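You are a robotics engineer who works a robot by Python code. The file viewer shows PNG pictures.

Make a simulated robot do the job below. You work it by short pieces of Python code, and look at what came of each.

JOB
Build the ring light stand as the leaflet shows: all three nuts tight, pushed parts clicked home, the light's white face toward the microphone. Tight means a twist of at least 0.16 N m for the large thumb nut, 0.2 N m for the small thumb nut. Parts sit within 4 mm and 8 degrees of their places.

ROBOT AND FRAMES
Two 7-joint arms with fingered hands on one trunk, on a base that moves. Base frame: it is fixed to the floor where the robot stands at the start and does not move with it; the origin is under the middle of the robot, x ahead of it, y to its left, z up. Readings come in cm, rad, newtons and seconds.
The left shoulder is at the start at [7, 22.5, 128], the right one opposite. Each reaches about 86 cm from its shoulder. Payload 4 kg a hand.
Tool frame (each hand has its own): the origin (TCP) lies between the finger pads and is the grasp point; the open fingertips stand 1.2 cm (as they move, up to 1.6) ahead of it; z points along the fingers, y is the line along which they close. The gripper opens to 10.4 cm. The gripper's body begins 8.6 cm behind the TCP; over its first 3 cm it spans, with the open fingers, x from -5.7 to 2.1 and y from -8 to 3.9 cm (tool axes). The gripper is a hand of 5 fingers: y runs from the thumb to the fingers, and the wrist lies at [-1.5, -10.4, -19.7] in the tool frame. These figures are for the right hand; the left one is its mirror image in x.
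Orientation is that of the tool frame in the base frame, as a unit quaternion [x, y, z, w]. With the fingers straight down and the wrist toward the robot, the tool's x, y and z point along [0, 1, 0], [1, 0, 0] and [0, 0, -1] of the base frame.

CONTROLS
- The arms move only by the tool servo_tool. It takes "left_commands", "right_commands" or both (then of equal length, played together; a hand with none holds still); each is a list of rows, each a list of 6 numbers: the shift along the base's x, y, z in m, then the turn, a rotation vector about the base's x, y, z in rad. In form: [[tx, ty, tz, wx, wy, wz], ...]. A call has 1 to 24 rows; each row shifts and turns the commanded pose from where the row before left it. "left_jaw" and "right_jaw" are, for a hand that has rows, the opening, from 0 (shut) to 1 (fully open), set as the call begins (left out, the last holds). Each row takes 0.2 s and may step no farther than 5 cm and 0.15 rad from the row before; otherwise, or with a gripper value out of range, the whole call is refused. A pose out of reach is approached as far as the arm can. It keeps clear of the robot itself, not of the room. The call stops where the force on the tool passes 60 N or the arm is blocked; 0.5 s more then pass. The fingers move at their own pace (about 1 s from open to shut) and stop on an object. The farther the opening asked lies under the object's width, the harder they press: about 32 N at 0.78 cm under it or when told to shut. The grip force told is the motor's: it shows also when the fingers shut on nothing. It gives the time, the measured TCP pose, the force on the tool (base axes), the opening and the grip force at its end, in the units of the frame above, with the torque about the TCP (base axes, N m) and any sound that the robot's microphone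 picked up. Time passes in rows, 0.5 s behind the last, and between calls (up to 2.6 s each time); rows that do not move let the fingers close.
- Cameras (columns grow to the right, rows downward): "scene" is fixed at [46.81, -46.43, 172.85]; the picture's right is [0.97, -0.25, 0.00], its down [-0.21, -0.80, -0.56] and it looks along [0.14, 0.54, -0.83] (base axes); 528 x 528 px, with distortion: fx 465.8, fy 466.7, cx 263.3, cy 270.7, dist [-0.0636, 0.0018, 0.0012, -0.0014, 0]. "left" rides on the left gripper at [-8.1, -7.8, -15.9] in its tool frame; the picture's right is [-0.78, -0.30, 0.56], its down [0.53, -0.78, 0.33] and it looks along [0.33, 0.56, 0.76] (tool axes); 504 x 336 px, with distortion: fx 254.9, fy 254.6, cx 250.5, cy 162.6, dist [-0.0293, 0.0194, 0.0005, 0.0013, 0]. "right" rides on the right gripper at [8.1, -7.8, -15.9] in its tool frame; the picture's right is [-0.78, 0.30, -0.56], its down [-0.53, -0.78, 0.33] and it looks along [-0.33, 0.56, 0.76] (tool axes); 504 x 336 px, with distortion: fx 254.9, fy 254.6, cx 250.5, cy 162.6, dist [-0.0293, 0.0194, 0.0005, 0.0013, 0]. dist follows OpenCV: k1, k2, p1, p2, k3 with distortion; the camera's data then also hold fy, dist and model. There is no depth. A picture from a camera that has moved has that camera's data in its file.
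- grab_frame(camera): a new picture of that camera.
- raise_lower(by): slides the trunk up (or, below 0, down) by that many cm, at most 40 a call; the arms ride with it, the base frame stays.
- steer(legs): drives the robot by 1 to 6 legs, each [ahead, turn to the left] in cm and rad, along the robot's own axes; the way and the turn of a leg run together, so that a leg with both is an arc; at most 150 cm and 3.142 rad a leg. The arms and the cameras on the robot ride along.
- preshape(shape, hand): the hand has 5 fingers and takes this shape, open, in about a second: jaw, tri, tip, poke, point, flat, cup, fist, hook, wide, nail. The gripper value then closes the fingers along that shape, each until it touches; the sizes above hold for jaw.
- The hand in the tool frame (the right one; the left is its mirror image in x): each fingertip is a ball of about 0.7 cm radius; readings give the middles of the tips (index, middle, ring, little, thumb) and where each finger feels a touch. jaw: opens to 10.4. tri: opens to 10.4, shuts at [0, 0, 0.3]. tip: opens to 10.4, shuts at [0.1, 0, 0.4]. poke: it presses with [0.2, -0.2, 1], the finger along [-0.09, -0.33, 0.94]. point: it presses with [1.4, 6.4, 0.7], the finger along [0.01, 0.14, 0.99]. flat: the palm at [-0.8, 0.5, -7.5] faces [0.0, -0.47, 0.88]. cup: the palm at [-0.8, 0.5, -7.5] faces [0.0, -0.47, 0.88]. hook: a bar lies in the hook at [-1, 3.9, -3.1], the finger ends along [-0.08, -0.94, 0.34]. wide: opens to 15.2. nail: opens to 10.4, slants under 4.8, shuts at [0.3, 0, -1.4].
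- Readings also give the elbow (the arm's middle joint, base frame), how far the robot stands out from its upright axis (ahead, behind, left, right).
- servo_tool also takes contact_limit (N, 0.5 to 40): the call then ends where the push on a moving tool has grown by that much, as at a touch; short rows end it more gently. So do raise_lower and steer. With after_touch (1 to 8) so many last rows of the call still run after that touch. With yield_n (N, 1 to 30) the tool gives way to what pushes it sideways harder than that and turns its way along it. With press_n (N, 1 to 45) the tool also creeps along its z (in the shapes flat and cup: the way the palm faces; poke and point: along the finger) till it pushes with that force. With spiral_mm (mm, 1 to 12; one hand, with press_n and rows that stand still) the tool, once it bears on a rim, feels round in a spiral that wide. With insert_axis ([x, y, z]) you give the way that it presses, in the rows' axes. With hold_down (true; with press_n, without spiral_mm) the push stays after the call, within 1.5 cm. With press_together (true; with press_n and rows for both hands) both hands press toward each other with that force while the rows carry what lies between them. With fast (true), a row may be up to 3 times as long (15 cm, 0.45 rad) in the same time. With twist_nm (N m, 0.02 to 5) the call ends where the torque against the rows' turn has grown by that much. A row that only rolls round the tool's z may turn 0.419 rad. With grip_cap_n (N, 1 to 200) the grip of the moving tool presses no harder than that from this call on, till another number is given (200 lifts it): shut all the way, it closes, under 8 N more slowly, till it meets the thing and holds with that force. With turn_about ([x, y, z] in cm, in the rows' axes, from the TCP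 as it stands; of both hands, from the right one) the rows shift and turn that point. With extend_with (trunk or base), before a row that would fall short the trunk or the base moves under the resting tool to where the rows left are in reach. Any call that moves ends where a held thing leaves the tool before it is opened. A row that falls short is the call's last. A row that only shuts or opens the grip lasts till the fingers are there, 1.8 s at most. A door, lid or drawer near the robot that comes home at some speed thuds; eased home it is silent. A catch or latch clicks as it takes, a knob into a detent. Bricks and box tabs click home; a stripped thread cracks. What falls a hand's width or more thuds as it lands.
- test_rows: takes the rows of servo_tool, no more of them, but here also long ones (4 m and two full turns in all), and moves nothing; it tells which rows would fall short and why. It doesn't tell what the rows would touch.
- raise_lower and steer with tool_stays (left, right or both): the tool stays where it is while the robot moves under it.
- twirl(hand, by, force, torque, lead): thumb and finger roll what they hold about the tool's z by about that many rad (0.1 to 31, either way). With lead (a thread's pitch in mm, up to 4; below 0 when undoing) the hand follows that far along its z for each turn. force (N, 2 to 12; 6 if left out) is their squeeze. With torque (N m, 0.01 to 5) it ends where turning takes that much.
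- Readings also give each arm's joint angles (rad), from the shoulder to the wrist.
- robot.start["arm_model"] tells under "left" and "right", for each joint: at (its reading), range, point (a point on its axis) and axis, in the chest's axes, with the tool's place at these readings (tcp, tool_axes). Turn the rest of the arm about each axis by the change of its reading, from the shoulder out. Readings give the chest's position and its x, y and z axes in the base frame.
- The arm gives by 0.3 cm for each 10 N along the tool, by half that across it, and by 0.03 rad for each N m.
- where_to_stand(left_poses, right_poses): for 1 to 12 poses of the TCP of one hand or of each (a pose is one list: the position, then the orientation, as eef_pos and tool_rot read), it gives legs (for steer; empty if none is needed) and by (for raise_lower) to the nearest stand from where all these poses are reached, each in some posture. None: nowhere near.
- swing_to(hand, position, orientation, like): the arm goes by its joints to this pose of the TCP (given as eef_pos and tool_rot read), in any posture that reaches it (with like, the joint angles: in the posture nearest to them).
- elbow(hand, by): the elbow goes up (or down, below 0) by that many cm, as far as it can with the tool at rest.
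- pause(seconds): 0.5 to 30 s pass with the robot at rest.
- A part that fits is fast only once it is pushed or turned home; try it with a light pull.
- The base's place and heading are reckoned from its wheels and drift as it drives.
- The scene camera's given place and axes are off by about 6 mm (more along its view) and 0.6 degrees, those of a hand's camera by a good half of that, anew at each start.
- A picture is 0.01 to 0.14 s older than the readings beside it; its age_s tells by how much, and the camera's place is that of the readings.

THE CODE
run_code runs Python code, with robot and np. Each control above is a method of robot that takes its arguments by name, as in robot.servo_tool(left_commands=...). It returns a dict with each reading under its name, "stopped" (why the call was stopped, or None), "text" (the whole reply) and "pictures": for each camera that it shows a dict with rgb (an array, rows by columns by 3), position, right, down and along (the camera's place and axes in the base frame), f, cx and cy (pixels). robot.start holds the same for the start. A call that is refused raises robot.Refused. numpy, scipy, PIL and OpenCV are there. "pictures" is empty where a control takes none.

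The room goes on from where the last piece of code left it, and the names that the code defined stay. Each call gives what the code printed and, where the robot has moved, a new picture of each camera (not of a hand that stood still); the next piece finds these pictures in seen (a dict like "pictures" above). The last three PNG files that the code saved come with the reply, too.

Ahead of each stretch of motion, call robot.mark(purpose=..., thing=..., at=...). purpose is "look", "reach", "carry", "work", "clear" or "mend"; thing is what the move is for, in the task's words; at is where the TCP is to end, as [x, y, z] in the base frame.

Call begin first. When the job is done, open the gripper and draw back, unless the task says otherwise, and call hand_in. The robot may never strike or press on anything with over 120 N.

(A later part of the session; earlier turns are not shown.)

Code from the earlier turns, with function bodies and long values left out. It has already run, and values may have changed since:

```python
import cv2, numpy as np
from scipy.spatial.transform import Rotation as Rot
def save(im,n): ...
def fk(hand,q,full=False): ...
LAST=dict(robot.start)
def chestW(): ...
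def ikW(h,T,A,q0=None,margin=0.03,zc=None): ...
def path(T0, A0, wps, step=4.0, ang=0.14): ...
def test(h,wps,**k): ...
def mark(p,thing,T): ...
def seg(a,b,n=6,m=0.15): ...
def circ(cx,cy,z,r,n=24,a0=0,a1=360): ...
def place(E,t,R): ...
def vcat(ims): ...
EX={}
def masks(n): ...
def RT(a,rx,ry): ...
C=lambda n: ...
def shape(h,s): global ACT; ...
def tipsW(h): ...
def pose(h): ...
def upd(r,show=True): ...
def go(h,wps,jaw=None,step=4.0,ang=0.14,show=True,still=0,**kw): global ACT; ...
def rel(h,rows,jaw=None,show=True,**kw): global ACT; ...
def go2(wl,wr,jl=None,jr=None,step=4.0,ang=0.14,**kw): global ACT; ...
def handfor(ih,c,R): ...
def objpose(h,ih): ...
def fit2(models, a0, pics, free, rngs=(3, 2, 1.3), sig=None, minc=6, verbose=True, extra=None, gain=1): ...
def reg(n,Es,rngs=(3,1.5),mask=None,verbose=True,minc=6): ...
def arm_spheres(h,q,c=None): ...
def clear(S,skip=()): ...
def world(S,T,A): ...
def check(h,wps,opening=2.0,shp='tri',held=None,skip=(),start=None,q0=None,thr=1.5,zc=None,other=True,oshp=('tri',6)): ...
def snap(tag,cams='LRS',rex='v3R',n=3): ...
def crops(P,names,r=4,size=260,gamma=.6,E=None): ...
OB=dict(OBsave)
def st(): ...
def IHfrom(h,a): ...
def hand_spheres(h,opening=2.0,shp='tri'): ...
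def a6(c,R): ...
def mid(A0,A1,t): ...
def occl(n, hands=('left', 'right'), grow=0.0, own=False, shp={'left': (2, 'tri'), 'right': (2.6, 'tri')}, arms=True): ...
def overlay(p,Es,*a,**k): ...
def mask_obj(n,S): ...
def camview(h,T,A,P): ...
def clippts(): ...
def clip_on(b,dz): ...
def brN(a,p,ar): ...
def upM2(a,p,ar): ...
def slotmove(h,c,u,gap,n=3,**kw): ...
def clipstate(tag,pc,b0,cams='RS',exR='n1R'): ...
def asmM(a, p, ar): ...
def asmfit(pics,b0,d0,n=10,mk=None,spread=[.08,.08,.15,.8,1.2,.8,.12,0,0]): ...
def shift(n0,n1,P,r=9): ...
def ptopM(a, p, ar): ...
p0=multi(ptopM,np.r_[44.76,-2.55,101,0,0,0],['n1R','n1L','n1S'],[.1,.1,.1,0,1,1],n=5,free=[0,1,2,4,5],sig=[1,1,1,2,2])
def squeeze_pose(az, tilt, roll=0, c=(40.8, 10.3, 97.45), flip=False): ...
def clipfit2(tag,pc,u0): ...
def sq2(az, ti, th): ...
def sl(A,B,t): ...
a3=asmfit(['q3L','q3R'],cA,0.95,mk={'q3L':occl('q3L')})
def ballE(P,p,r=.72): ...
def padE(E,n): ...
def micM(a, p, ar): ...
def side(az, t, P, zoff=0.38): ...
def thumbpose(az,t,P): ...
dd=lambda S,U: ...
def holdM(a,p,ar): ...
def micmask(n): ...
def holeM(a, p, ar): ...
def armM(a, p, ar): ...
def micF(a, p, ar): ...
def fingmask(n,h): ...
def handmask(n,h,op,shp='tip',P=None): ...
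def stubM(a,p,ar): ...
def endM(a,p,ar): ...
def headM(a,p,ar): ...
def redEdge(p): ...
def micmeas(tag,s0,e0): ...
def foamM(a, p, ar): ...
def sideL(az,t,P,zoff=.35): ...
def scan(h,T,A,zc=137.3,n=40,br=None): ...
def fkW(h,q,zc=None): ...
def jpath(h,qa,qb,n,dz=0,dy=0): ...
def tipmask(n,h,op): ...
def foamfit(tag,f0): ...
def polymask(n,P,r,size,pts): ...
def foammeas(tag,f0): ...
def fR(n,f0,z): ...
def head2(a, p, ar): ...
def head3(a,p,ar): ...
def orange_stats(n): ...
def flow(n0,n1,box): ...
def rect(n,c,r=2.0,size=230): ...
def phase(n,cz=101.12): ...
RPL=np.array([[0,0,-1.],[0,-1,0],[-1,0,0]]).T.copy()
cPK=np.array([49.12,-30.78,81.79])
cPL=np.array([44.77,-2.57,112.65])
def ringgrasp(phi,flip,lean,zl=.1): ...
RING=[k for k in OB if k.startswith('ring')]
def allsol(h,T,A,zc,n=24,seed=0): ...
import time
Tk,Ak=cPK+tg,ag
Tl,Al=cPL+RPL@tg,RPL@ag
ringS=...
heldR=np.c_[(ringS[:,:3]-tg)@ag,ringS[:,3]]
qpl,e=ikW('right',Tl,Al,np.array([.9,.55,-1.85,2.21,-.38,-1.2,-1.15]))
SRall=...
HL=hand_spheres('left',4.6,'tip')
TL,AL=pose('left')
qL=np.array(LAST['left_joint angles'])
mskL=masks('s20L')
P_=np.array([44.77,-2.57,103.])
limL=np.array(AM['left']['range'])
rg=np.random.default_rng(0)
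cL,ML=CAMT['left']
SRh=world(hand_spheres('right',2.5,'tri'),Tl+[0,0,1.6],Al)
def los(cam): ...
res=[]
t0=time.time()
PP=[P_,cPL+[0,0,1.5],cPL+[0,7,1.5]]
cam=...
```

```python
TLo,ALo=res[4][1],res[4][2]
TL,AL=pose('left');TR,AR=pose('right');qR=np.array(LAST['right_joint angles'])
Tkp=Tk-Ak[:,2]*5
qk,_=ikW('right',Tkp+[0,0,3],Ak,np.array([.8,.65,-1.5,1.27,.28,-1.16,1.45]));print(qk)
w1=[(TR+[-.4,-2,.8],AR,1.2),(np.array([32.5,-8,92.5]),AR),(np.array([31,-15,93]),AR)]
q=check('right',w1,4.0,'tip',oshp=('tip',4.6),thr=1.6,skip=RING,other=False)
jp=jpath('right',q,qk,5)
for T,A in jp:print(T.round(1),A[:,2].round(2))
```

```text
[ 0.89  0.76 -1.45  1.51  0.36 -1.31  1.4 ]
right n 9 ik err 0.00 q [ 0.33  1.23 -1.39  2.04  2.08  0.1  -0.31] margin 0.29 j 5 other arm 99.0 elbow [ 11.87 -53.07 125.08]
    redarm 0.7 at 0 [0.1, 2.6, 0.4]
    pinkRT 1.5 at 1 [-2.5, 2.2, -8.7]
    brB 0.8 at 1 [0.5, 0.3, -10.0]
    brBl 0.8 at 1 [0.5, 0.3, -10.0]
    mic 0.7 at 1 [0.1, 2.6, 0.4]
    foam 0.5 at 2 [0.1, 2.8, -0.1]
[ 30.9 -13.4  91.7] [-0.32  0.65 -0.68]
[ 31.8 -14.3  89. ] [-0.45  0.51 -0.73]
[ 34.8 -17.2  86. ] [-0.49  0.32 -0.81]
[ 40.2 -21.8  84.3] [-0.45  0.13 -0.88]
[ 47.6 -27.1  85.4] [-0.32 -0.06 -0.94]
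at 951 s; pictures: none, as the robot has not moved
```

```python
ori=[A for T,A in jp]
w1=[(TR+[-.25,-2.2,.35],AR,1.1),(np.array([33.2,-7.6,91.0]),AR,2.0),(np.array([30.5,-14,92]),mid(AR,ori[0],.6))]
w2=[(np.array([31,-20.5,93]),ori[1]),(np.array([35,-26,93]),ori[2]),(np.array([42,-30,92.5]),ori[3]),(np.array([49,-32,91.5]),ori[4]),(Tkp+[0,0,1.5],Ak),(Tkp,Ak)]
q=check('right',w1+w2,4.0,'tip',thr=2.2,other=False)
T0,A0=pose('right');qq=qR.copy()
for T,A in path(T0,A0,w1+w2,2.0,.1)[::3]:
    qq,e=ikW('right',T,A,qq);print(T.round(0),qq.round(2))
print(Tkp,Tk)
```

```text
right n 32 ik err 0.00 q [ 1.21  0.66 -2.03  1.43  0.54 -1.13  1.71] margin 0.29 j 5 other arm 99.0 elbow [ 32.29 -41.61 126.82]
    redarm 0.4 at 0 [0.1, 2.6, 0.4]
    pinkRT 1.7 at 2 [-1.0, 2.2, -8.7]
    brB 0.7 at 2 [0.5, 0.3, -10.0]
    brBu 2.0 at 2 [0.5, 0.3, -10.0]
    brBl 0.7 at 2 [0.5, 0.3, -10.0]
    mic 0.8 at 1 [0.1, 2.6, 0.4]
    foam 1.1 at 0 [-0.0, -3.3, -1.0]
[36. -4. 91.] [ 0.76  0.85 -1.82  1.91  2.57  0.36 -0.62]
[34. -6. 91.] [ 0.71  0.94 -1.78  1.95  2.5   0.32 -0.59]
[ 32. -11.  92.] [ 0.61  1.09 -1.68  1.99  2.38  0.17 -0.56]
[ 31. -16.  92.] [ 0.68  1.22 -1.7   1.99  2.38 -0.04 -0.55]
[ 31. -20.  93.] [ 0.95  1.27 -1.87  1.94  2.09 -0.29 -0.22]
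[ 34. -25.  93.] [ 1.11  1.27 -1.92  1.9   1.75 -0.45  0.15]
[ 38. -28.  93.] [ 1.2   1.22 -1.92  1.85  1.5  -0.59  0.44]
[ 42. -30.  92.] [ 1.25  1.14 -1.92  1.78  1.31 -0.72  0.66]
[ 47. -32.  92.] [ 1.25  1.02 -1.89  1.72  0.97 -0.88  1.05]
[ 52. -32.  90.] [ 1.2   0.88 -1.87  1.63  0.7  -1.04  1.36]
[ 56. -32.  89.] [ 1.14  0.72 -1.87  1.47  0.5  -1.19  1.61]
[ 55.72 -32.23  87.03] [ 55.14 -33.48  82.23]
at 951 s; pictures: none, as the robot has not moved
```

```python
w1=[(TR+[-.25,-2.0,.1],AR,1.0),(np.array([33.4,-7.0,90.0]),AR,2.0),(np.array([30.5,-14,91]),mid(AR,ori[0],.6))]
q=check('right',w1+w2+[(Tk,Ak)],4.0,'tip',thr=2.0,other=False,skip=RING)
qa,_=ikW('right',Tk+[0,0,5],Ak,q);qb,_=ikW('right',Tl+[0,-3,7],Al,qpl)
jp2=jpath('right',qa,qb,6)
for T,A in jp2:print(T.round(1),A[:,2].round(2),'ring low %.1f'%(world(heldR,T,A)[:,2].min()-1.6))
wlL=[(TL-AL[:,2]*4.0,AL,1.4),(np.array([31.5,6,102]),mid(AL,ALo,.5)),(TLo,ALo)]
check('left',wlL,4.8,'tip',thr=2.5,oshp=('tip',1.8))
r=test('left',wlL)
r=test('right',w1+w2+[(Tk,Ak)]+[(T+[0,0,4],A) for T,A in jp2]+[(Tl+[0,-3,7],Al),(Tl,Al)])
```

```text
right n 35 ik err 0.00 q [ 1.06  0.64 -1.95  1.28  0.45 -1.05  1.69] margin 0.29 j 5 other arm 99.0 elbow [ 30.99 -40.82 123.06]
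    mat 0.3 at 34 [0.1, 2.6, 0.4]
    redarm 0.3 at 0 [0.1, 2.6, 0.4]
    pinkRT 1.6 at 33 [8.5, -8.4, -16.8]
    brB 0.9 at 2 [0.5, 0.3, -10.0]
    brBl 1.0 at 2 [0.5, 0.3, -10.0]
    mic 0.8 at 1 [0.1, 2.6, 0.4]
    foam 1.1 at 0 [-0.0, -3.3, -1.0]
[ 53.4 -29.   88.4] [-0.08 -0.45 -0.89] ring low 85.4
[ 52.1 -24.9  90.4] [ 0.1  -0.61 -0.79] ring low 86.6
[ 51.3 -20.7  93.4] [ 0.37 -0.65 -0.66] ring low 88.8
[ 50.5 -16.2  97.2] [ 0.66 -0.56 -0.5 ] ring low 92.0
[ 49.3 -11.5 102. ] [ 0.89 -0.34 -0.31] ring low 96.3
[ 47.3  -6.9 107.5] [ 0.99 -0.05 -0.1 ] ring low 101.7
left n 12 ik err 0.00 q [-0.52  0.94 -0.74  2.33  1.56  0.76 -0.72] margin 0.13 j 4 other arm 2.1 elbow [ -1.63  48.14 118.59]
    mic 1.0 at 0 [-0.1, 2.9, 0.4]
    foam -0.1 at 0 [-0.1, 2.9, 0.4]
every row is in reach
left fingertips at the last pose, as now bent (base frame): [[45.1, 24.1, 106.7], [38.8, 25.6, 108.2], [38.0, 27.2, 107.7], [37.6, 28.2, 107.1], [42.5, 22.4, 104.0]]
every row is in reach
right fingertips at the last pose, as now bent (base frame): [[58.8, 15.9, 105.3], [53.6, 12.6, 106.6], [52.2, 13.4, 107.4], [51.1, 13.8, 107.9], [59.1, 14.8, 108.1]]
at 951 s; pictures: scene
```

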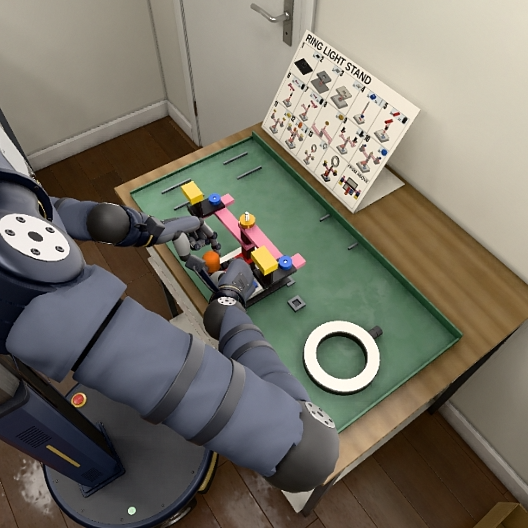

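```python
tg,ag=ringgrasp(-25,0,-14);Tk,Ak=cPK+tg,ag;Tl,Al=cPL+RPL@tg,RPL@ag;Tkp=Tk-Ak[:,2]*5
w2=w2[:4]+[(Tkp+[0,0,1.5],Ak),(Tkp,Ak)]
mark('clear','orange foam',TLo)
r=rel('left',[[0,0,-.12],[0,0,0]],jaw=4.9/10.4,show=False);print(r.get('heard'),LAST['left_gripper_width'])
r=rel('right',[[0,0,.08],[0,0,0]],jaw=3.8/10.4,show=False);print(r.get('heard'),LAST['right_gripper_width'])
mark('reach','ring light',Tkp)
r=go2(wlL,w1,step=3.0);print(r.get('heard'))
if not r['stopped']:
    r=go('right',w2,step=3.5);print(r.get('heard'))
    shape('right','tri')
snap('t20','LRS',rex=None,n=6);EX['t20L']=np.zeros(6);EX['t20R']=np.zeros(6)
```

```text
None 3.59
None 3.79
t 955.9 stopped: None | chest z 137.25
  left [ 32.88  12.82 105.5 ] y [0.73 0.18 0.66] z [ 0.64 -0.53 -0.56] F [ 0.21 -0.29 -0.3 ] M [-0.   -0.03 -0.01] w 4.84 g 0.0 
    q [-0.57  0.91 -0.68  2.33  1.53  0.72 -0.71]
  right [ 30.42 -13.98  91.01] y [ 0.95  0.3  -0.06] z [-0.26  0.68 -0.69] F [-1.13  0.41  0.4 ] M [-0.01 -0.02  0.  ] w 3.78 g 0.0 
    q [ 0.39  1.16 -1.44  1.96  2.19 -0.01 -0.45]
  > left joints allow a turn about the tool's z of: [3.142, -0.873]
  > right joints allow a turn about the tool's z of: [0.0, 0.0]
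None
t 959.2 stopped: None | chest z 137.35
  right [ 55.69 -32.42  87.08] y [ 0.91 -0.42 -0.  ] z [-0.1  -0.22 -0.97] F [0.18 0.79 0.5 ] M [ 0.01  0.02 -0.05] w 3.83 g 0.1 
    q [ 1.14  0.71 -1.91  1.43  0.49 -1.12  1.66]
  > right joints allow a turn about the tool's z of: [1.571, -0.873]
None
right tri w 9.56 tips [[0.8, 5.77, 0.28], [-0.88, 5.39, 0.42], [-2.5, -0.69, -5.61], [-3.61, -0.9, -6.14], [-0.04, -5.89, 0.22]]
at 963 s; pictures: scene, right, left
```

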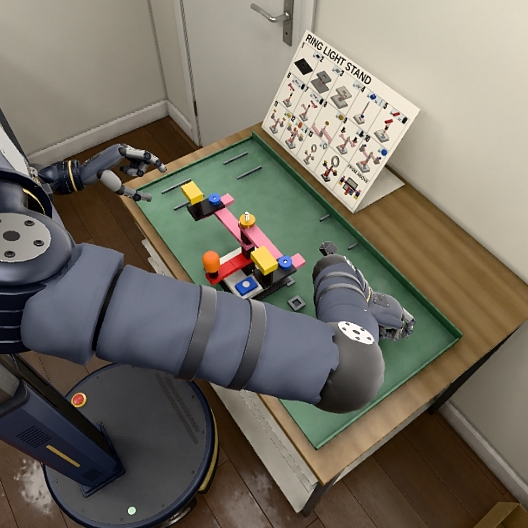

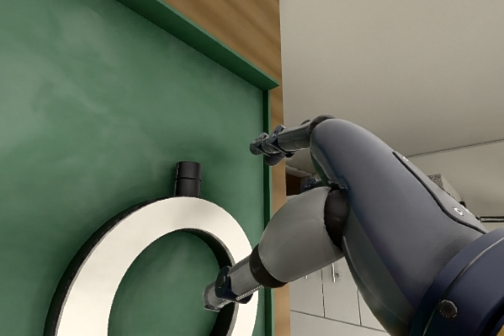

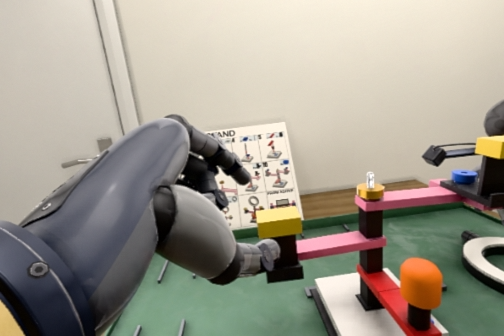

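```python
RD=np.array([7.87,5.33,2.06,1.08,10.9,9.6,0.0])  # outer, inner, thickness, stub radius, stub end, seam, stub axis offset
def ringE(c,R,p,d,cr,Rr,dr,parts='tis',n=72):
    v=Rr.T@(p['position']-cr);E=[];th=np.linspace(0,2*np.pi,n,endpoint=False);er=np.c_[np.cos(th),np.sin(th)];tg_=np.c_[-np.sin(th),np.cos(th),0*th]
    zs=1 if v[2]>0 else -1;face=abs(v[2])>dr[2]/2+.3
    def C_(r,z,k):return np.c_[r*er[k],np.full(k.sum(),z),tg_[k]]
    awayS=(np.abs(np.degrees(np.arctan2(er[:,1],er[:,0])))>11)
    rad=er@v[:2]
    if 't' in parts and face:
        E.append(C_(d[0],zs*d[2]/2,awayS));E.append(C_(d[1],zs*d[2]/2,np.ones(n,bool)))
    if 'i' in parts:
        E.append(C_(d[0],-zs*d[2]/2,(rad>dr[0]+.2*abs(v[2]))&awayS));E.append(C_(d[1],-zs*d[2]/2,(rad<dr[1]-.35*np.linalg.norm(v))))
    E=[place(np.vstack(E),c,R)] if E else []
    if 's' in parts:
        M=np.array([[0,0,1.],[0,1,0],[-1,0,0]]);Rs=R@M;Rsr=Rr@M;o=c+R@[0,0,d[6]];w=Rsr.T@(p['position']-cr);D=np.hypot(w[0],w[1]);a0=np.arctan2(w[1],w[0]);da=np.arccos(dr[3]/D);az=np.degrees(a0)
        E.append(place(np.vstack([seg((d[3]*np.cos(t),d[3]*np.sin(t),dr[0]+.9),(d[3]*np.cos(t),d[3]*np.sin(t),dr[4]-.15),8,.05) for t in(a0+da,a0-da)]),o,Rs))
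        E.append(place(circ(0,0,d[4],d[3],10,az-66,az+80),o,Rs));E.append(place(circ(0,0,d[5],d[3],6,az-50,az+66),o,Rs)) if 'm' in parts else None
    return np.vstack(E)
def ringM(a,p,ar):return ringE(a[:3],RT(*a[3:6]),p,a[6:],ar[:3],RT(*ar[3:6]),ar[6:])
mR=(handmask('t20R','right',9.6,'tri')|masks('t20R')).astype(np.uint8)
a0=np.r_[cPK,0,0,0,RD]
aR=fit2(ringM,a0,['t20R'],[0,1,3],rngs=(5,3,1.5),sig=[.5,.5,5],gain=.6,extra={'t20R':mR})
EX['t20R']=np.zeros(6);pics=['t20R','g1R','g2R','y6L','u5L']
aR2=fit2(ringM,np.r_[cPK,aR[3],0,0,RD],pics,[0,1,3,6,7,9,10,12],rngs=(3,2,1.3),sig=[.3,.3,5,.2,.2,.2,.4,.1],gain=.6,extra={'t20R':mR})
save(vcat([overlay(C('t20R'),[ringM(aR2,C('t20R'),aR2)],4,box=(30,130,300,336),gamma=.55),crops([58.3,-30.8,81.8],pics[1:],r=4,size=345,gamma=.45,E=lambda p:[ringM(aR2,p,aR2)])]),'a.png')
```

```text
fit [ 49.   -30.71  81.79  -1.03   0.     0.     7.87   5.33   2.06   1.08  10.9    9.6    0.  ] n [95] med [0.52]
fit [ 49.13 -30.78  81.79   0.06   0.     0.     7.89   5.32   2.06   1.    10.77   9.6    0.07] n [79, 162, 140, 165, 183] med [0.5, 0.39, 0.78, 0.41, 0.45]
at 963 s; pictures: a.png
```

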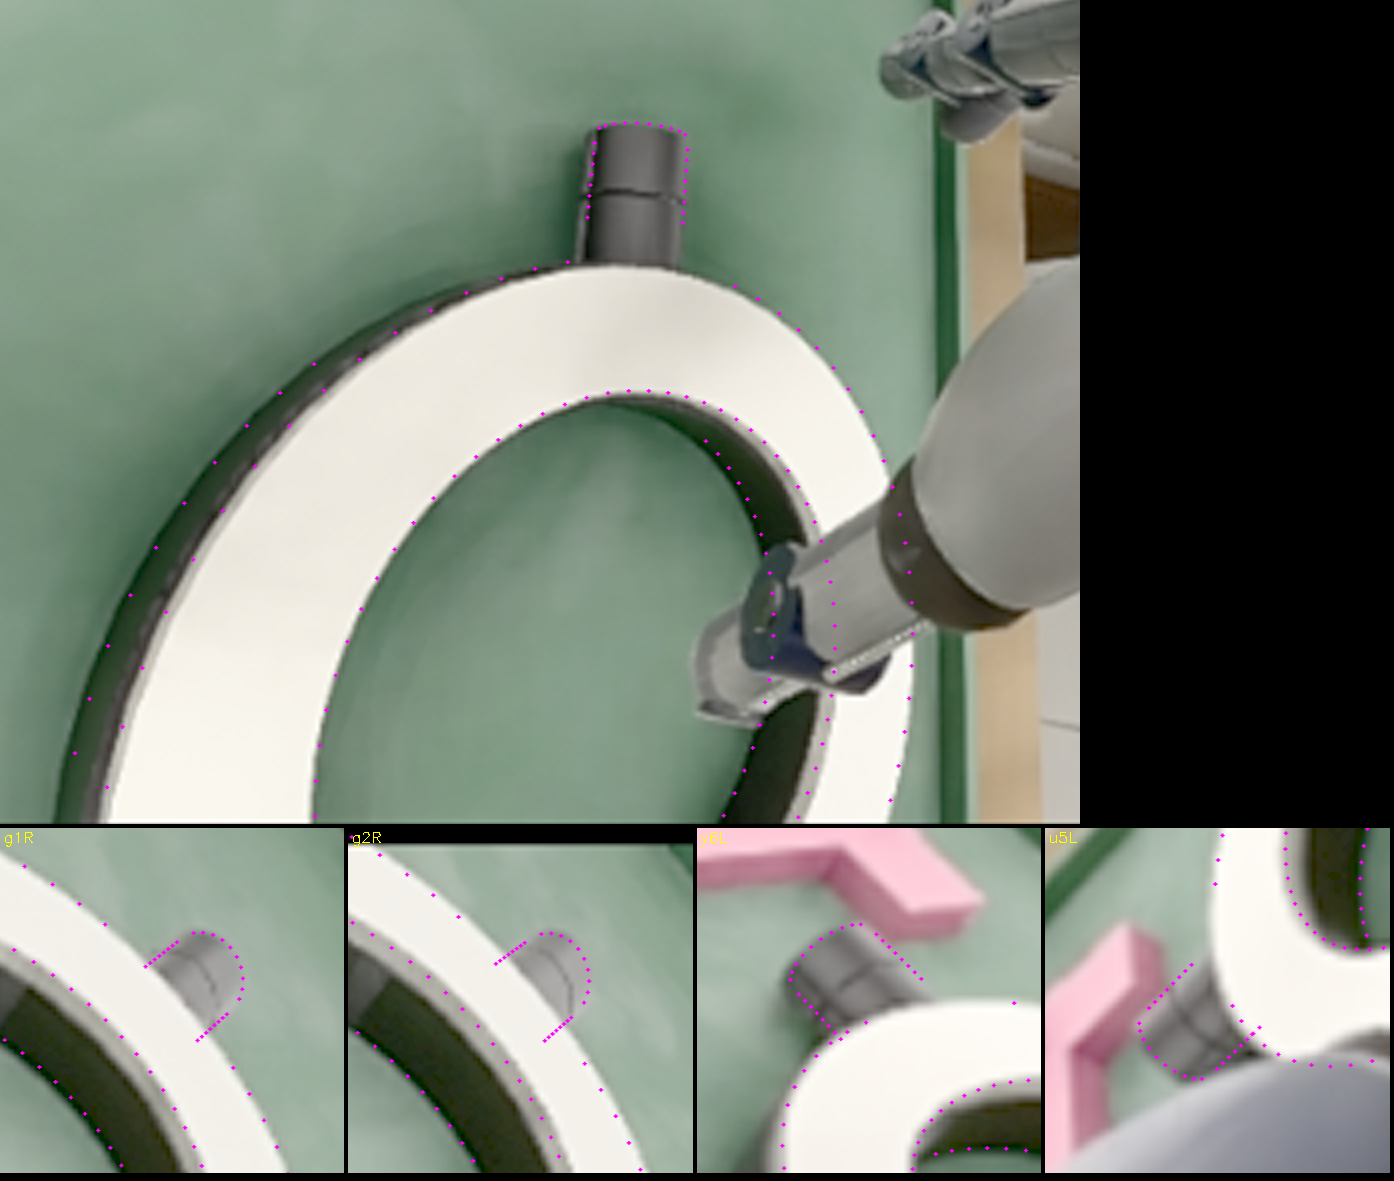

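```python
cPK=np.array([49.05,-30.74,81.79]);tg,ag=ringgrasp(-25,0,-14,zl=.2);Tk,Ak=cPK+tg,ag
mark('reach','ring light',Tk)
r=go('right',[(Tk+[0,0,2.2]-Ak[:,2]*.3,Ak,1.2),(Tk,Ak,.8)],jaw=4.6/10.4,contact_limit=3)
tp=tipsW('right');print(tp[[0,1,4]],np.hypot(*(tp[[0,1,4],:2]-cPK[:2]).T))
snap('t21','R',rex=None,n=6);EX['t21R']=np.zeros(6)
mR=(handmask('t21R','right',4.6,'tri')|masks('t21R')).astype(np.uint8)
aR=fit2(ringM,np.r_[cPK,0,0,0,aR2[6:]],['t21R'],[0,1,3],rngs=(5,3,1.5),sig=[.5,.5,5],gain=.6,extra={'t21R':mR})
save(overlay(C('t21R'),[ringM(aR,C('t21R'),aR)],3.6,box=(0,100,340,336),gamma=.55),'a.png')
```

```text
t 965.2 stopped: None | chest z 137.45
  right [ 55.05 -33.45  82.34] y [ 0.91 -0.42 -0.  ] z [-0.1  -0.22 -0.97] F [ 0.12 -0.26 -0.3 ] M [-0.01 -0.01  0.01] w 4.56 g 0.2 
    q [ 1.03  0.66 -1.91  1.29  0.43 -1.03  1.7 ]
  > right joints allow a turn about the tool's z of: [1.396, -0.873]
[[ 58.06 -34.05  81.72]
 [ 57.43 -35.61  82.19]
 [ 52.18 -32.22  82.06]] [9.6  9.7  3.46]
fit [ 49.03 -30.83  81.79  -0.71   0.     0.     7.89   5.32   2.06   1.    10.77   9.6    0.07] n [73] med [0.36]
at 965 s; pictures: scene, right, a.png
```

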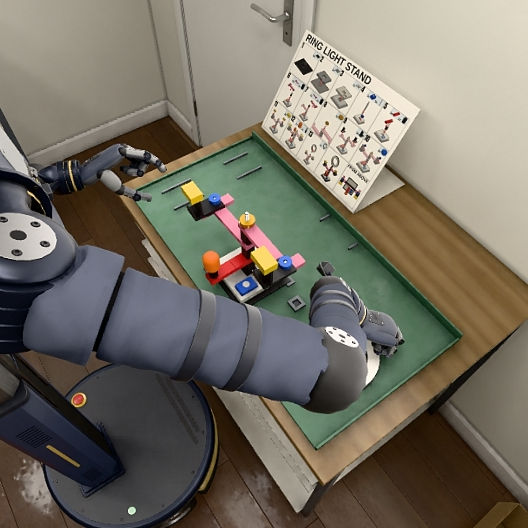

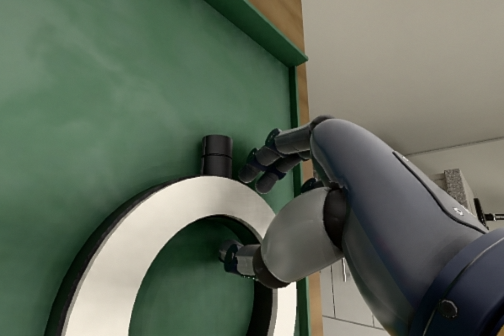

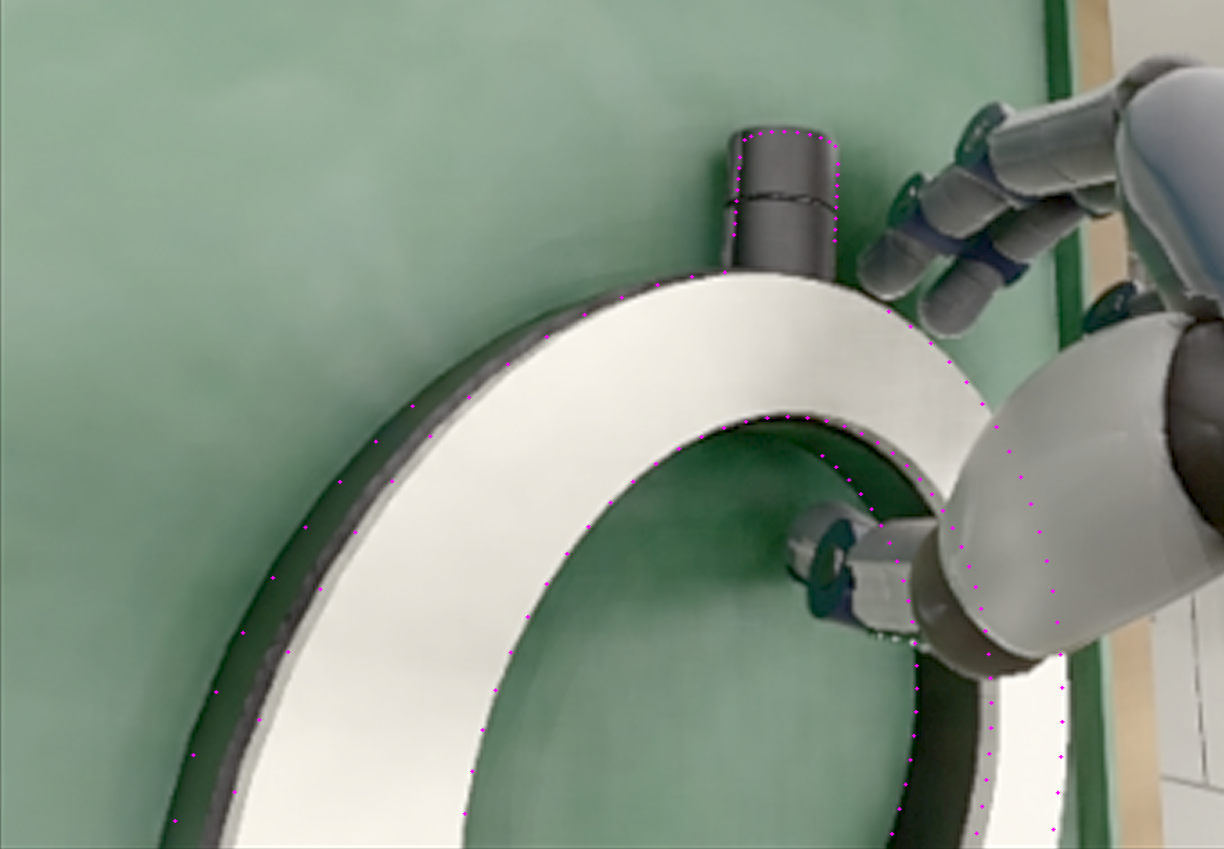

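```python
r=rel('right',[[-.05,-.03,-.12]],show=False,contact_limit=3)
r=rel('right',[[0,0,0]],jaw=0.0,grip_cap_n=22)
mark('carry','ring light',Tl+[0,0,2])
r=rel('right',[[0,0,.5],[0,0,1.0],[0,0,1.5],[0,0,0],[0,0,0],[0,0,0]]);print(r.get('heard'))
snap('t22','R',rex=None,n=6);EX['t22R']=np.zeros(6)
mR=(handmask('t22R','right',2.9,'tri')|masks('t22R')).astype(np.uint8)
b0=aR.copy();b0[2]+=3
aR3=fit2(ringM,b0,['t22R'],range(6),rngs=(8,5,3,1.5),sig=[.5,.5,.8,5,8,8],gain=.6,extra={'t22R':mR})
save(overlay(C('t22R'),[ringM(aR3,C('t22R'),aR3)],3.6,box=(0,100,340,336),gamma=.55),'a.png')
```

```text
t 967.6 stopped: None | chest z 137.45
  right [ 55.   -33.43  82.28] y [ 0.91 -0.42  0.  ] z [-0.1  -0.22 -0.97] F [ 0.27 -0.42  0.7 ] M [ 0.01 -0.04 -0.05] w 1.97 g 21.7 
    q [ 1.03  0.66 -1.91  1.29  0.42 -1.03  1.7 ]
  > left_mean force: [0.07, -0.12, -0.14]
  > right_mean force: [0.26, 0.0, 0.13]
  > right_touch: [[0.96, 1.22, 0.46], [-0.86, 1.25, 0.28], -, -, [0.01, -1.32, 0.3]]
  > right joints allow a turn about the tool's z of: [1.396, -0.873]
t 969.0 stopped: None | chest z 137.32
  right [ 55.   -33.47  85.22] y [ 0.91 -0.42  0.  ] z [-0.1  -0.22 -0.97] F [ 0.56 -0.2  -1.3 ] M [-0.06 -0.04 -0.03] w 1.9 g 21.7 
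    q [ 1.1   0.71 -1.92  1.4   0.45 -1.08  1.68]
  > left_mean force: [0.01, 0.04, 0.09]
  > right_mean force: [0.16, 0.1, -0.74]
  > right_touch: [[0.86, 1.28, 0.48], [-0.83, 1.28, 0.33], -, -, [-0.03, -1.32, 0.29]]
  > right joints allow a turn about the tool's z of: [1.571, -0.873]
None
fit [ 48.97 -30.66  84.84   1.21   0.14  -0.04   7.89   5.32   2.06   1.    10.77   9.6    0.07] n [82] med [0.31]
at 969 s; pictures: scene, right, a.png
```

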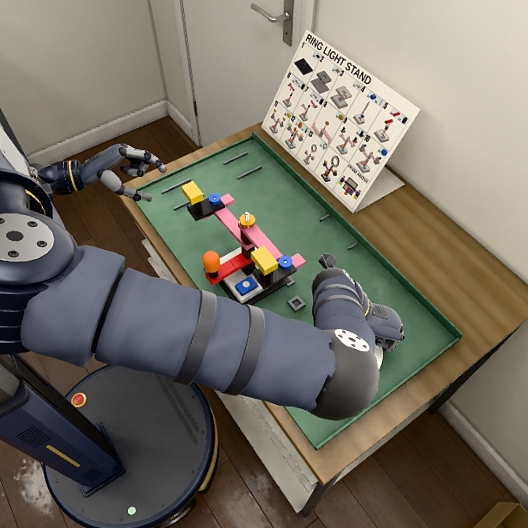

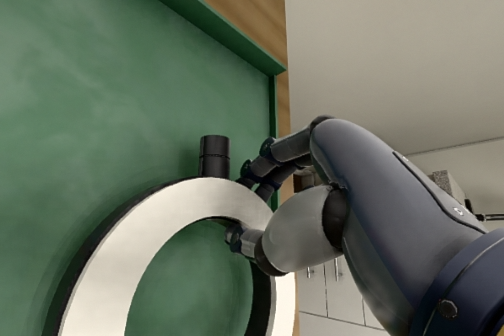

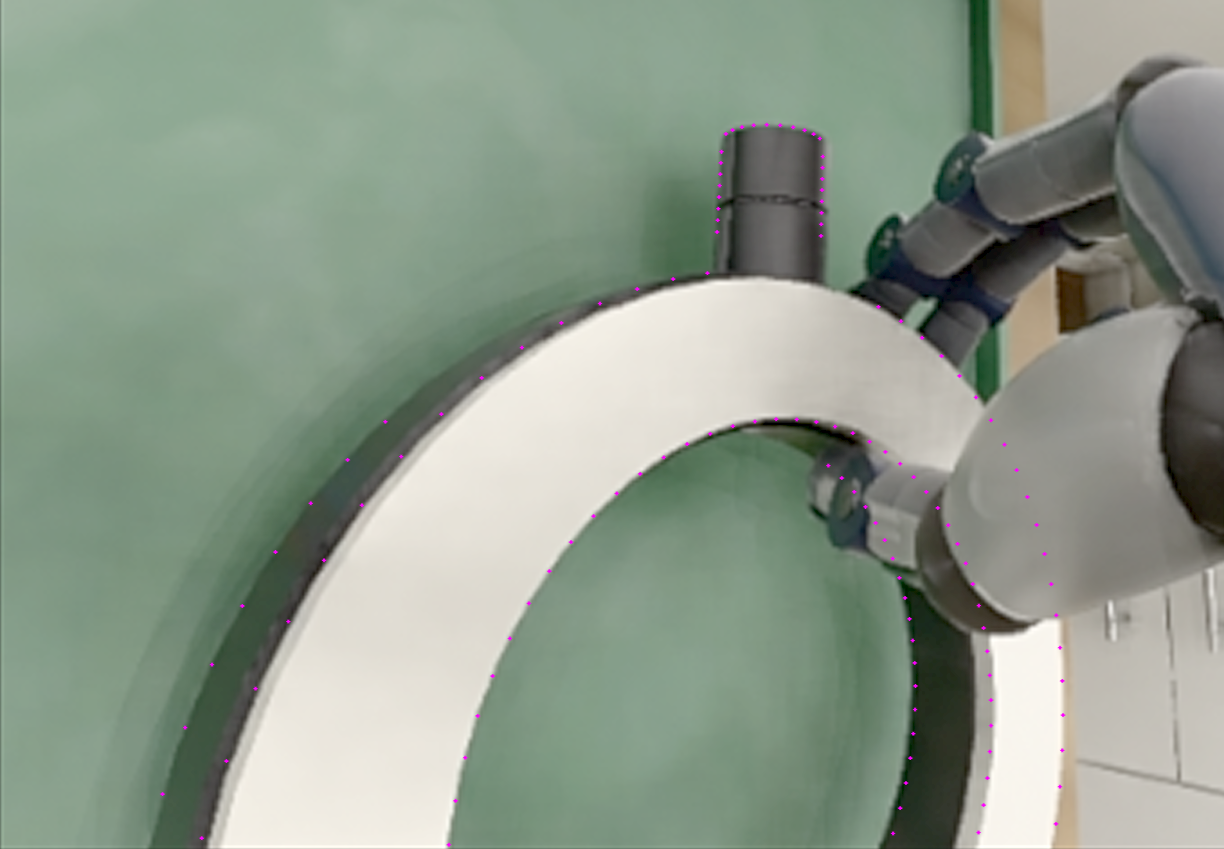

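```python
STATIC=['whiteF']
for k in RING:OB.pop(k,None)
ihR=IHfrom('right',aR3[:6]);RD=aR3[6:].copy()
heldR=np.c_[ringS[:,:3]@ihR[1].T+ihR[0],ringS[:,3]]
Th,Ah=handfor(ihR,[44.77,-2.57,103.05+.9+10.8],RPL);print(Th,Ah[:,2])
qa=np.array(LAST['right_joint angles']);qb,_=ikW('right',Th+[0,-4,6],Ah,np.array([.9,.55,-1.85,2.21,-.38,-1.2,-1.15]));print(qa,qb)
jp2=jpath('right',qa,qb,6)
pos=[(54.5,-33,92),(53.5,-31.5,98.5),(52,-29,105),(50.5,-24.5,111),(48.5,-18,115),(46.3,-10.5,116)]
wp=[(np.array(p,float),A) for p,(T,A) in zip(pos,jp2)]+[(Th+[0,-3,4.5],Ah,2.5),(Th+[0,0,1.5],Ah,1.5),(Th,Ah,.8)]
q=check('right',wp,2.0,'tri',held=heldR,thr=3.5,oshp=('tip',4.8))
qq=qa.copy()
for T,A in path(*pose('right'),wp,2.0,.1)[::4]:
    qq,e=ikW('right',T,A,qq);S=arm_spheres('right',qq);print(T.round(0),qq.round(2),'ring-arm %.1f'%dd(world(heldR,T,A),S))
r=test('right',wp)
```

```text
[ 44.38   0.37 108.79] [0.97 0.22 0.11]
[ 1.1   0.71 -1.92  1.4   0.45 -1.08  1.68] [ 1.05  0.68 -1.74  2.45 -0.15 -1.32 -1.21]
right n 41 ik err 0.52 q [ 1.68  0.02 -2.53  2.25 -0.07 -1.47 -0.24] margin 0.03 j 3 other arm 7.7 elbow [ 40.17 -22.15 139.27]
    mat 3.4 at 0 [6.2, -4.5, -1.2]
    stud 0.8 at 40 [4.3, 2.2, -0.7]
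    pinkR 1.9 at 3 [8.5, -8.4, -16.8]
    pinkRT 0.7 at 1 [8.5, -8.4, -16.8]
    studR 1.7 at 4 [8.5, -8.4, -16.8]
    nutL 2.7 at 40 [4.3, 2.2, -0.7]
    brB 1.3 at 3 [8.5, -8.4, -16.8]
    brBu 0.4 at 8 [8.5, -8.4, -16.8]
    nutR 0.8 at 4 [8.5, -8.4, -16.8]
    clipR -0.8 at 8 [8.5, -8.4, -16.8]
[ 55. -33.  86.] [ 1.13  0.73 -1.94  1.45  0.46 -1.08  1.61] ring-arm 14.0
[ 55. -33.  91.] [ 1.27  0.8  -2.01  1.61  0.47 -1.06  1.32] ring-arm 14.0
[ 54. -32.  96.] [ 1.42  0.86 -2.1   1.79  0.47 -1.05  1.  ] ring-arm 14.0
[ 53. -30. 101.] [ 1.58  0.91 -2.19  1.97  0.47 -1.04  0.68] ring-arm 14.0
[ 52. -28. 106.] [ 1.74  0.94 -2.27  2.14  0.45 -1.03  0.39] ring-arm 14.0
[ 50. -24. 111.] [ 1.89  0.92 -2.34  2.3   0.44 -1.03  0.13] ring-arm 13.8
[ 49. -19. 114.] [ 1.95  0.81 -2.37  2.42  0.34 -1.09 -0.02] ring-arm 13.5
[ 47. -14. 116.] [ 1.97  0.59 -2.43  2.48  0.19 -1.18 -0.07] ring-arm 12.8
[ 46.  -7. 115.] [ 1.88  0.35 -2.46  2.47  0.03 -1.34 -0.19] ring-arm 11.6
[ 44.  -2. 112.] [ 1.76  0.13 -2.5   2.36 -0.06 -1.45 -0.29] ring-arm 10.3
[ 44.   0. 109.] [ 1.65  0.06 -2.5   2.25 -0.08 -1.47 -0.29] ring-arm 10.1
every row is in reach
right fingertips at the last pose, as now bent (base frame): [[59.2, 15.8, 106.9], [58.2, 17.0, 107.7], [52.0, 13.6, 109.6], [50.8, 14.1, 110.2], [59.2, 14.9, 110.5]]
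at 969 s; pictures: scene
```

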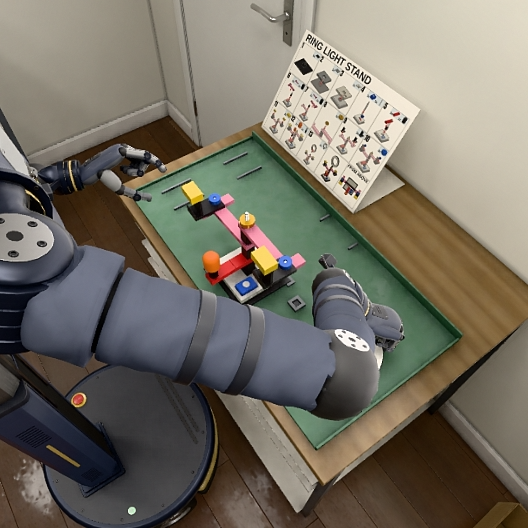

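```python
print(LAST['trunk travel left (down, up)'])
zc=143.6;dzc=zc-chestW()[2];T0,A0=pose('right');T1=T0+[0,0,dzc]
def jcheck(h,qa,qb,zc,H,n=24,thr=4):
    c=chestW().copy();c[2]=zc;worst={}
    for i,t in enumerate(np.linspace(0,1,n)):
        q=np.array(qa)*(1-t)+np.array(qb)*t;T,A=fkW(h,q,zc);S=np.vstack([world(H,T,A),arm_spheres(h,q,c)])
        for k,(d,j) in clear(S).items():
            if d<worst.get(k,(99,))[0]:worst[k]=(round(d,1),i,H[j,:3].round(1).tolist() if j<len(H) else 'arm')
        if i%4==0:print('  ',T.round(0),end='')
    print();print({k:v for k,v in worst.items() if v[0]<thr})
HRr=np.vstack([hand_spheres('right',2.0,'tri'),heldR])
for nm,T in(('hover',Th),('B',Th+[2,-14,8]),('B2',Th+[4,-20,9])):
    print(nm,T);scan('right',T,Ah,zc=zc,n=25,br=(-.3,-1.2,-1.2))
```

```text
[-86.8, 7.2]
hover [ 44.38   0.37 108.79]
    [ 0.55  0.55 -1.54  2.09 -0.47 -1.07 -1.33] [ 23. -38. 119.] 0.43
    [ 0.13  0.45 -1.08  2.09 -0.43 -0.89 -1.77] [ 12. -35. 113.] 0.43
    [-0.04  0.35 -0.9   2.09 -0.38 -0.82 -2.01] [  7. -32. 112.] 0.43
B [ 46.38 -13.63 116.79]
    [ 0.77  1.07 -1.53  2.39 -0.27 -0.86 -1.27] [ 19. -51. 131.] 0.13
    [ 0.13  0.92 -0.81  2.39 -0.03 -0.8  -1.79] [ 11. -48. 123.] 0.13
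B2 [ 48.38 -19.63 117.79]
    [ 0.87  1.27 -1.56  2.35 -0.24 -0.63 -1.2 ] [ 16. -54. 136.] 0.17
    [-0.01  1.06 -0.54  2.35  0.2  -0.62 -1.91] [  9. -51. 127.] 0.17
at 969 s; pictures: none, as the robot has not moved
```

```python
qa=np.array(LAST['right_joint angles'])
TA=T1+[.5,-2.5,5];qA,_=ikW('right',TA,A0,qa,zc=zc)
for TB in(Th+[3,-16,9],Th+[5,-20,10],Th+[6,-22,7]):
    qB,e=ikW('right',TB,Ah,np.array([.8,1.05,-1.55,2.35,-.27,-.86,-1.27]),zc=zc);print(TB,qB,e)
    jcheck('right',qA,qB,zc,HRr);jcheck('right',qa,qB,zc,HRr)
```

```text
[ 47.38 -15.63 117.79] [ 0.83  1.15 -1.54  2.39 -0.22 -0.79 -1.26] 4.189721874412905e-06
   [ 55. -36.  97.]   [ 53. -33.  97.]   [ 52. -31.  99.]   [ 51. -28. 102.]   [ 51. -24. 107.]   [ 49. -19. 113.]
{'brBu': (1.7, 6, [8.5, -8.4, -16.8]), 'clipR': (0.8, 6, [8.5, -8.4, -16.8])}
   [ 55. -34.  91.]   [ 52. -31.  93.]   [ 51. -29.  95.]   [ 51. -26.  99.]   [ 51. -23. 105.]   [ 49. -19. 112.]
{'pinkR': (3.3, 4, [8.5, -8.4, -16.8]), 'pinkRT': (3.6, 12, [1.0, 3.2, -6.5]), 'studR': (2.1, 3, [8.5, -8.4, -16.8]), 'brB': (2.6, 13, [1.0, 3.2, -6.5]), 'brBu': (-1.5, 5, [8.5, -8.4, -16.8]), 'brBl': (2.3, 6, [8.5, -8.4, -16.8]), 'nutR': (1.6, 3, [8.5, -8.4, -16.8]), 'clipR': (-2.5, 6, [8.5, -8.4, -16.8])}
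[ 49.38 -19.63 118.79] [ 0.88  1.27 -1.52  2.34 -0.15 -0.62 -1.26] 1.170952760317371e-05
   [ 55. -36.  97.]   [ 54. -34.  97.]   [ 53. -32. 100.]   [ 53. -30. 103.]   [ 52. -27. 108.]   [ 51. -23. 114.]
{'brBu': (3.2, 6, [8.5, -8.4, -16.8]), 'clipR': (2.2, 5, [8.5, -8.4, -16.8])}
   [ 55. -34.  91.]   [ 53. -32.  93.]   [ 52. -31.  96.]   [ 52. -29. 100.]   [ 52. -26. 106.]   [ 51. -23. 113.]
{'pinkR': (3.9, 3, [8.5, -8.4, -16.8]), 'studR': (2.9, 3, [8.5, -8.4, -16.8]), 'brB': (3.4, 3, [8.5, -8.4, -16.8]), 'brBu': (-0.1, 5, [8.5, -8.4, -16.8]), 'brBl': (3.5, 6, [8.5, -8.4, -16.8]), 'nutR': (2.2, 3, [8.5, -8.4, -16.8]), 'clipR': (-1.1, 5, [8.5, -8.4, -16.8])}
[ 50.38 -21.63 115.79] [ 0.81  1.27 -1.5   2.23 -0.28 -0.52 -1.17] 1.4222239283362139e-05
   [ 55. -36.  97.]   [ 54. -35.  97.]   [ 53. -33.  99.]   [ 53. -32. 102.]   [ 53. -29. 106.]   [ 52. -25. 111.]
{'brBu': (3.2, 6, [8.5, -8.4, -16.8]), 'clipR': (2.1, 5, [8.5, -8.4, -16.8])}
   [ 55. -34.  91.]   [ 53. -33.  93.]   [ 53. -32.  95.]   [ 53. -30.  99.]   [ 53. -28. 104.]   [ 52. -25. 111.]
{'pinkR': (3.7, 3, [8.5, -8.4, -16.8]), 'studR': (2.7, 3, [8.5, -8.4, -16.8]), 'brB': (3.1, 3, [8.5, -8.4, -16.8]), 'brBu': (0.4, 5, [8.5, -8.4, -16.8]), 'brBl': (3.1, 6, [8.5, -8.4, -16.8]), 'nutR': (2.0, 3, [8.5, -8.4, -16.8]), 'clipR': (-0.6, 5, [8.5, -8.4, -16.8])}
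at 969 s; pictures: none, as the robot has not moved
```

```python
qB,_=ikW('right',Th+[3,-16,9],Ah,np.array([.8,1.05,-1.55,2.35,-.27,-.86,-1.27]),zc=zc)
oo=[fkW('right',qA*(1-t)+qB*t,zc)[1] for t in(.08,.25,.45,.65,.82,.95)]
pos=[(55.5,-35.5,97.5),(55,-35.5,104),(54,-33,109),(52.5,-28.5,113),(50.3,-22,115.5),(47.8,-14,116.3)]
wp=[(np.array(p,float),A) for p,A in zip(pos,oo)]+[(Th+[1,-6,6.5],Ah),(Th+[0,-1.5,3.5],Ah,2.5),(Th+[0,0,1.2],Ah,1.5),(Th,Ah,.8)]
q=check('right',wp,2.0,'tri',held=heldR,thr=4,start=(T1,A0),zc=zc,oshp=('tip',4.8))
qq=qa.copy()
for T,A in path(T1,A0,wp,2.0,.1):
    qq,e=ikW('right',T,A,qq,zc=zc)
print(qq)
SL=world(hand_spheres('left',4.8,'tip'),pose('left')[0]+[0,0,dzc],pose('left')[1]);print(dd(SL,world(HRr,Th,Ah)),camview('left',pose('left')[0]+[0,0,dzc],pose('left')[1],P_))
```

```text
right n 47 ik err 0.00 q [ 1.31  0.25 -2.37  2.09 -0.3  -1.39 -0.55] margin 0.07 j 3 other arm 7.7 elbow [ 38.02 -29.52 133.93]
    stud 0.8 at 46 [4.3, 2.2, -0.7]
    nutL 2.7 at 46 [4.3, 2.2, -0.7]
[ 1.31  0.25 -2.37  2.09 -0.3  -1.39 -0.55]
7.814611480855523 (array([ 14.9,  13. , 119.5]), array([372., 220.]), 37.5)
at 969 s; pictures: none, as the robot has not moved
```

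```python
mark('carry','ring light',Th)
ACT={'right'};r=robot.raise_lower(by=6.2,tool_stays='left');upd(r,False);print(r['stopped'],r.get('heard'),chestW(),pose('right')[0],pose('left')[0])
r=test('right',wp)
if 'every row is in reach' in r['text']:
    r=go('right',wp[:-2],step=3.2,ang=.12);print(r.get('heard'))
    snap('u20','LR',rex=None,n=6);EX['u20L']=np.zeros(6);EX['u20R']=np.zeros(6)
```

```text
None None [  0.25  -0.19 143.34] [ 55.16 -33.56  91.27] [ 32.8   12.79 105.45]
every row is in reach
right fingertips at the last pose, as now bent (base frame): [[59.1, 15.7, 107.0], [58.1, 17.0, 107.8], [51.9, 13.6, 109.7], [50.7, 14.1, 110.3], [59.1, 14.9, 110.5]]
t 978.5 stopped: None | chest z 143.61
  right [ 44.29  -1.08 112.37] y [-0.    0.44 -0.9 ] z [0.97 0.22 0.11] F [-0.65 -0.62 -1.5 ] M [ 0.04  0.01 -0.02] w 1.91 g 21.6 
    q [ 1.18  0.46 -2.13  2.22 -0.33 -1.34 -0.83]
  > right_touch: [[0.91, 1.3, 0.32], [-0.94, 1.27, 0.36], -, -, [0.11, -1.34, 0.27]]
  > right joints allow a turn about the tool's z of: [3.84, -1.396]
None
at 978 s; pictures: scene, right
```

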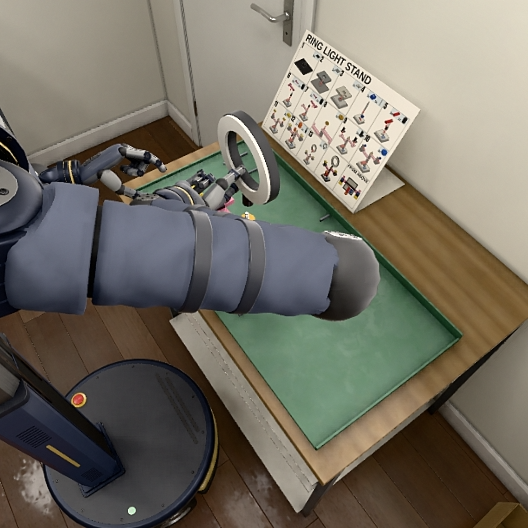

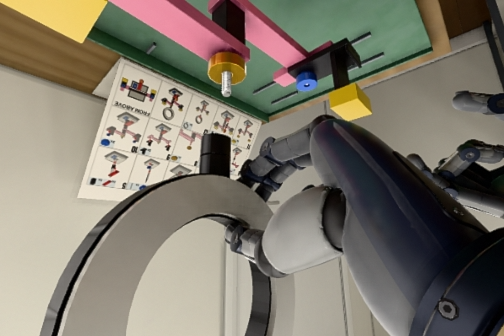

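```python
def RL(a):return RT(*a[3:6])@RPL      # ring pose as small turns from the upright one
def upM_(a,p,ar,parts='tis'):
    # a: middle of the stub's end, yaw, rx, ry
    R=RL(a);Rr=RL(ar);return ringE(a[:3]-R@[RD[4],0,RD[6]],R,p,RD,ar[:3]-Rr@[RD[4],0,RD[6]],Rr,RD,parts)
def ringnow():
    c_,R_=objpose('right',ihR);return a6(c_+R_@[RD[4],0,RD[6]],R_@RPL.T)
def ringmeas(tag,st0=None,show=True):
    pr=ringnow() if st0 is None else st0;rS=world(heldR,*pose('right'))
    mR=(handmask(tag+'R','right',2.6,'tri')|masks(tag+'R')).astype(np.uint8);mL=occl(tag+'L',shp={'left':(2,'tip'),'right':(2.2,'tri')})
    reg(tag+'R',[ptopM(p0,C(tag+'R'),p0)]*3+[brN(a3[:6],C(tag+'R'),a3[:6])]+st(),rngs=(4,2,1.2),mask=mR|mask_obj(tag+'R',rS[-3:]))
    reg(tag+'L',[ptopM(p0,C(tag+'L'),p0)]*3+[brN(a3[:6],C(tag+'L'),a3[:6])]+st(),rngs=(3,1.5,1.2),mask=mL)
    aR_=fit2(upM_,pr,[tag+'R'],range(6),rngs=(3,2,1.3),sig=[.3,.3,.3,2,2,2],gain=.6,extra={tag+'R':mR})
    aB=fit2(upM_,aR_,[tag+'R',tag+'L'],range(6),rngs=(3,2,1.3),sig=[.3,.3,.3,2,2,2],gain=.6,extra={tag+'R':mR,tag+'L':mL})
    if show:save(vcat([overlay(C(tag+k),[upM_(aB,C(tag+k),aB),ptopM(p0,C(tag+k),p0)],2.6,box=b,gamma=.6) for k,b in(('R',(0,20,400,336)),('L',(200,0,504,260)))]),'a.png')
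    return pr,aR_,aB
pr,aR_,aB=ringmeas('u20');print(pr)
```

```text
Traceback (most recent call last):
  File "code427", line 10, in ringmeas
    reg(tag+'R',[ptopM(p0,C(tag+'R'),p0)]*3+[brN(a3[:6],C(tag+'R'),a3[:6])]+st(),rngs=(4,2,1.2),mask=mR|mask_obj(tag+'R',rS[-3:]))
                                                                            ~~^^
  File "code110", line 2, in st
    def st(): return [ME(k) for k in STATIC]
                      ~~^^^
  File "code67", line 11, in <lambda>
    ME=lambda k:MOD[k][0](PAR[k])
                ~~~~~~~~~^^^^^^^^
  File "code16", line 4, in <lambda>
    MOD['white']=(lambda a:place(np.vstack([rect(0,0,0,a[4],a[4],10),rect(0,0,0,a[5],a[5],4,m=.25),rect(a[6],a[7],0,a[8],a[9],3,sides=(0,1),m=.25)]),a[:3],RT(a[3],a[10],a[11])),[57.7,22.3,82.6,-0.6,12.4,3.07,3.73,-3.18,3.07,4.46,3,-2])
                                            ~~~~^^^^^^^^^^^^^^^^^^^^
TypeError: rect() takes from 2 to 4 positional arguments but 6 were given
at 978 s; pictures: none, as the robot has not moved
```

```python
import linecache,re
rectify=rect
for k,v in list(linecache.cache.items()):
    if str(k).startswith('code') and len(v)>2:
        L=v[2]
        for i,l in enumerate(L):
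            if l.startswith('def rect(') and 'n,c,r=2.0' not in l:
                j=i+1
                while j<len(L) and L[j].startswith((' ','\t')):j+=1
                src=''.join(x if x.endswith('\n') else x+'\n' for x in L[i:j]);print(k,src)
exec(src)
pr,aR_,aB=ringmeas('u20');print(pr)
```

```text
code13 def rect(cx,cy,z,w,h,n=6,sides=(0,1,2,3),m=0.15):
    c=[(cx+w/2,cy+h/2,z),(cx+w/2,cy-h/2,z),(cx-w/2,cy-h/2,z),(cx-w/2,cy+h/2,z)] # sides: +x,-y,-x,+y
    return np.vstack([seg(c[i],c[(i+1)%4],n,m) for i in sides])

reg u20R [-0.19  0.13 -0.08 -0.25  0.22  0.02] 242 0.27
reg u20L [-0.05  0.19  0.04 -0.08  0.05  0.03] 209 0.3
fit [ 44.38  -4.31 107.44  -1.66  -1.92   0.98] n [54] med [0.31]
fit [ 44.34  -4.3  107.38  -1.77  -2.     1.14] n [63, 59] med [0.41, 0.42]
[ 44.6   -4.01 107.56  -0.05   0.12   0.1 ]
at 978 s; pictures: a.png
```

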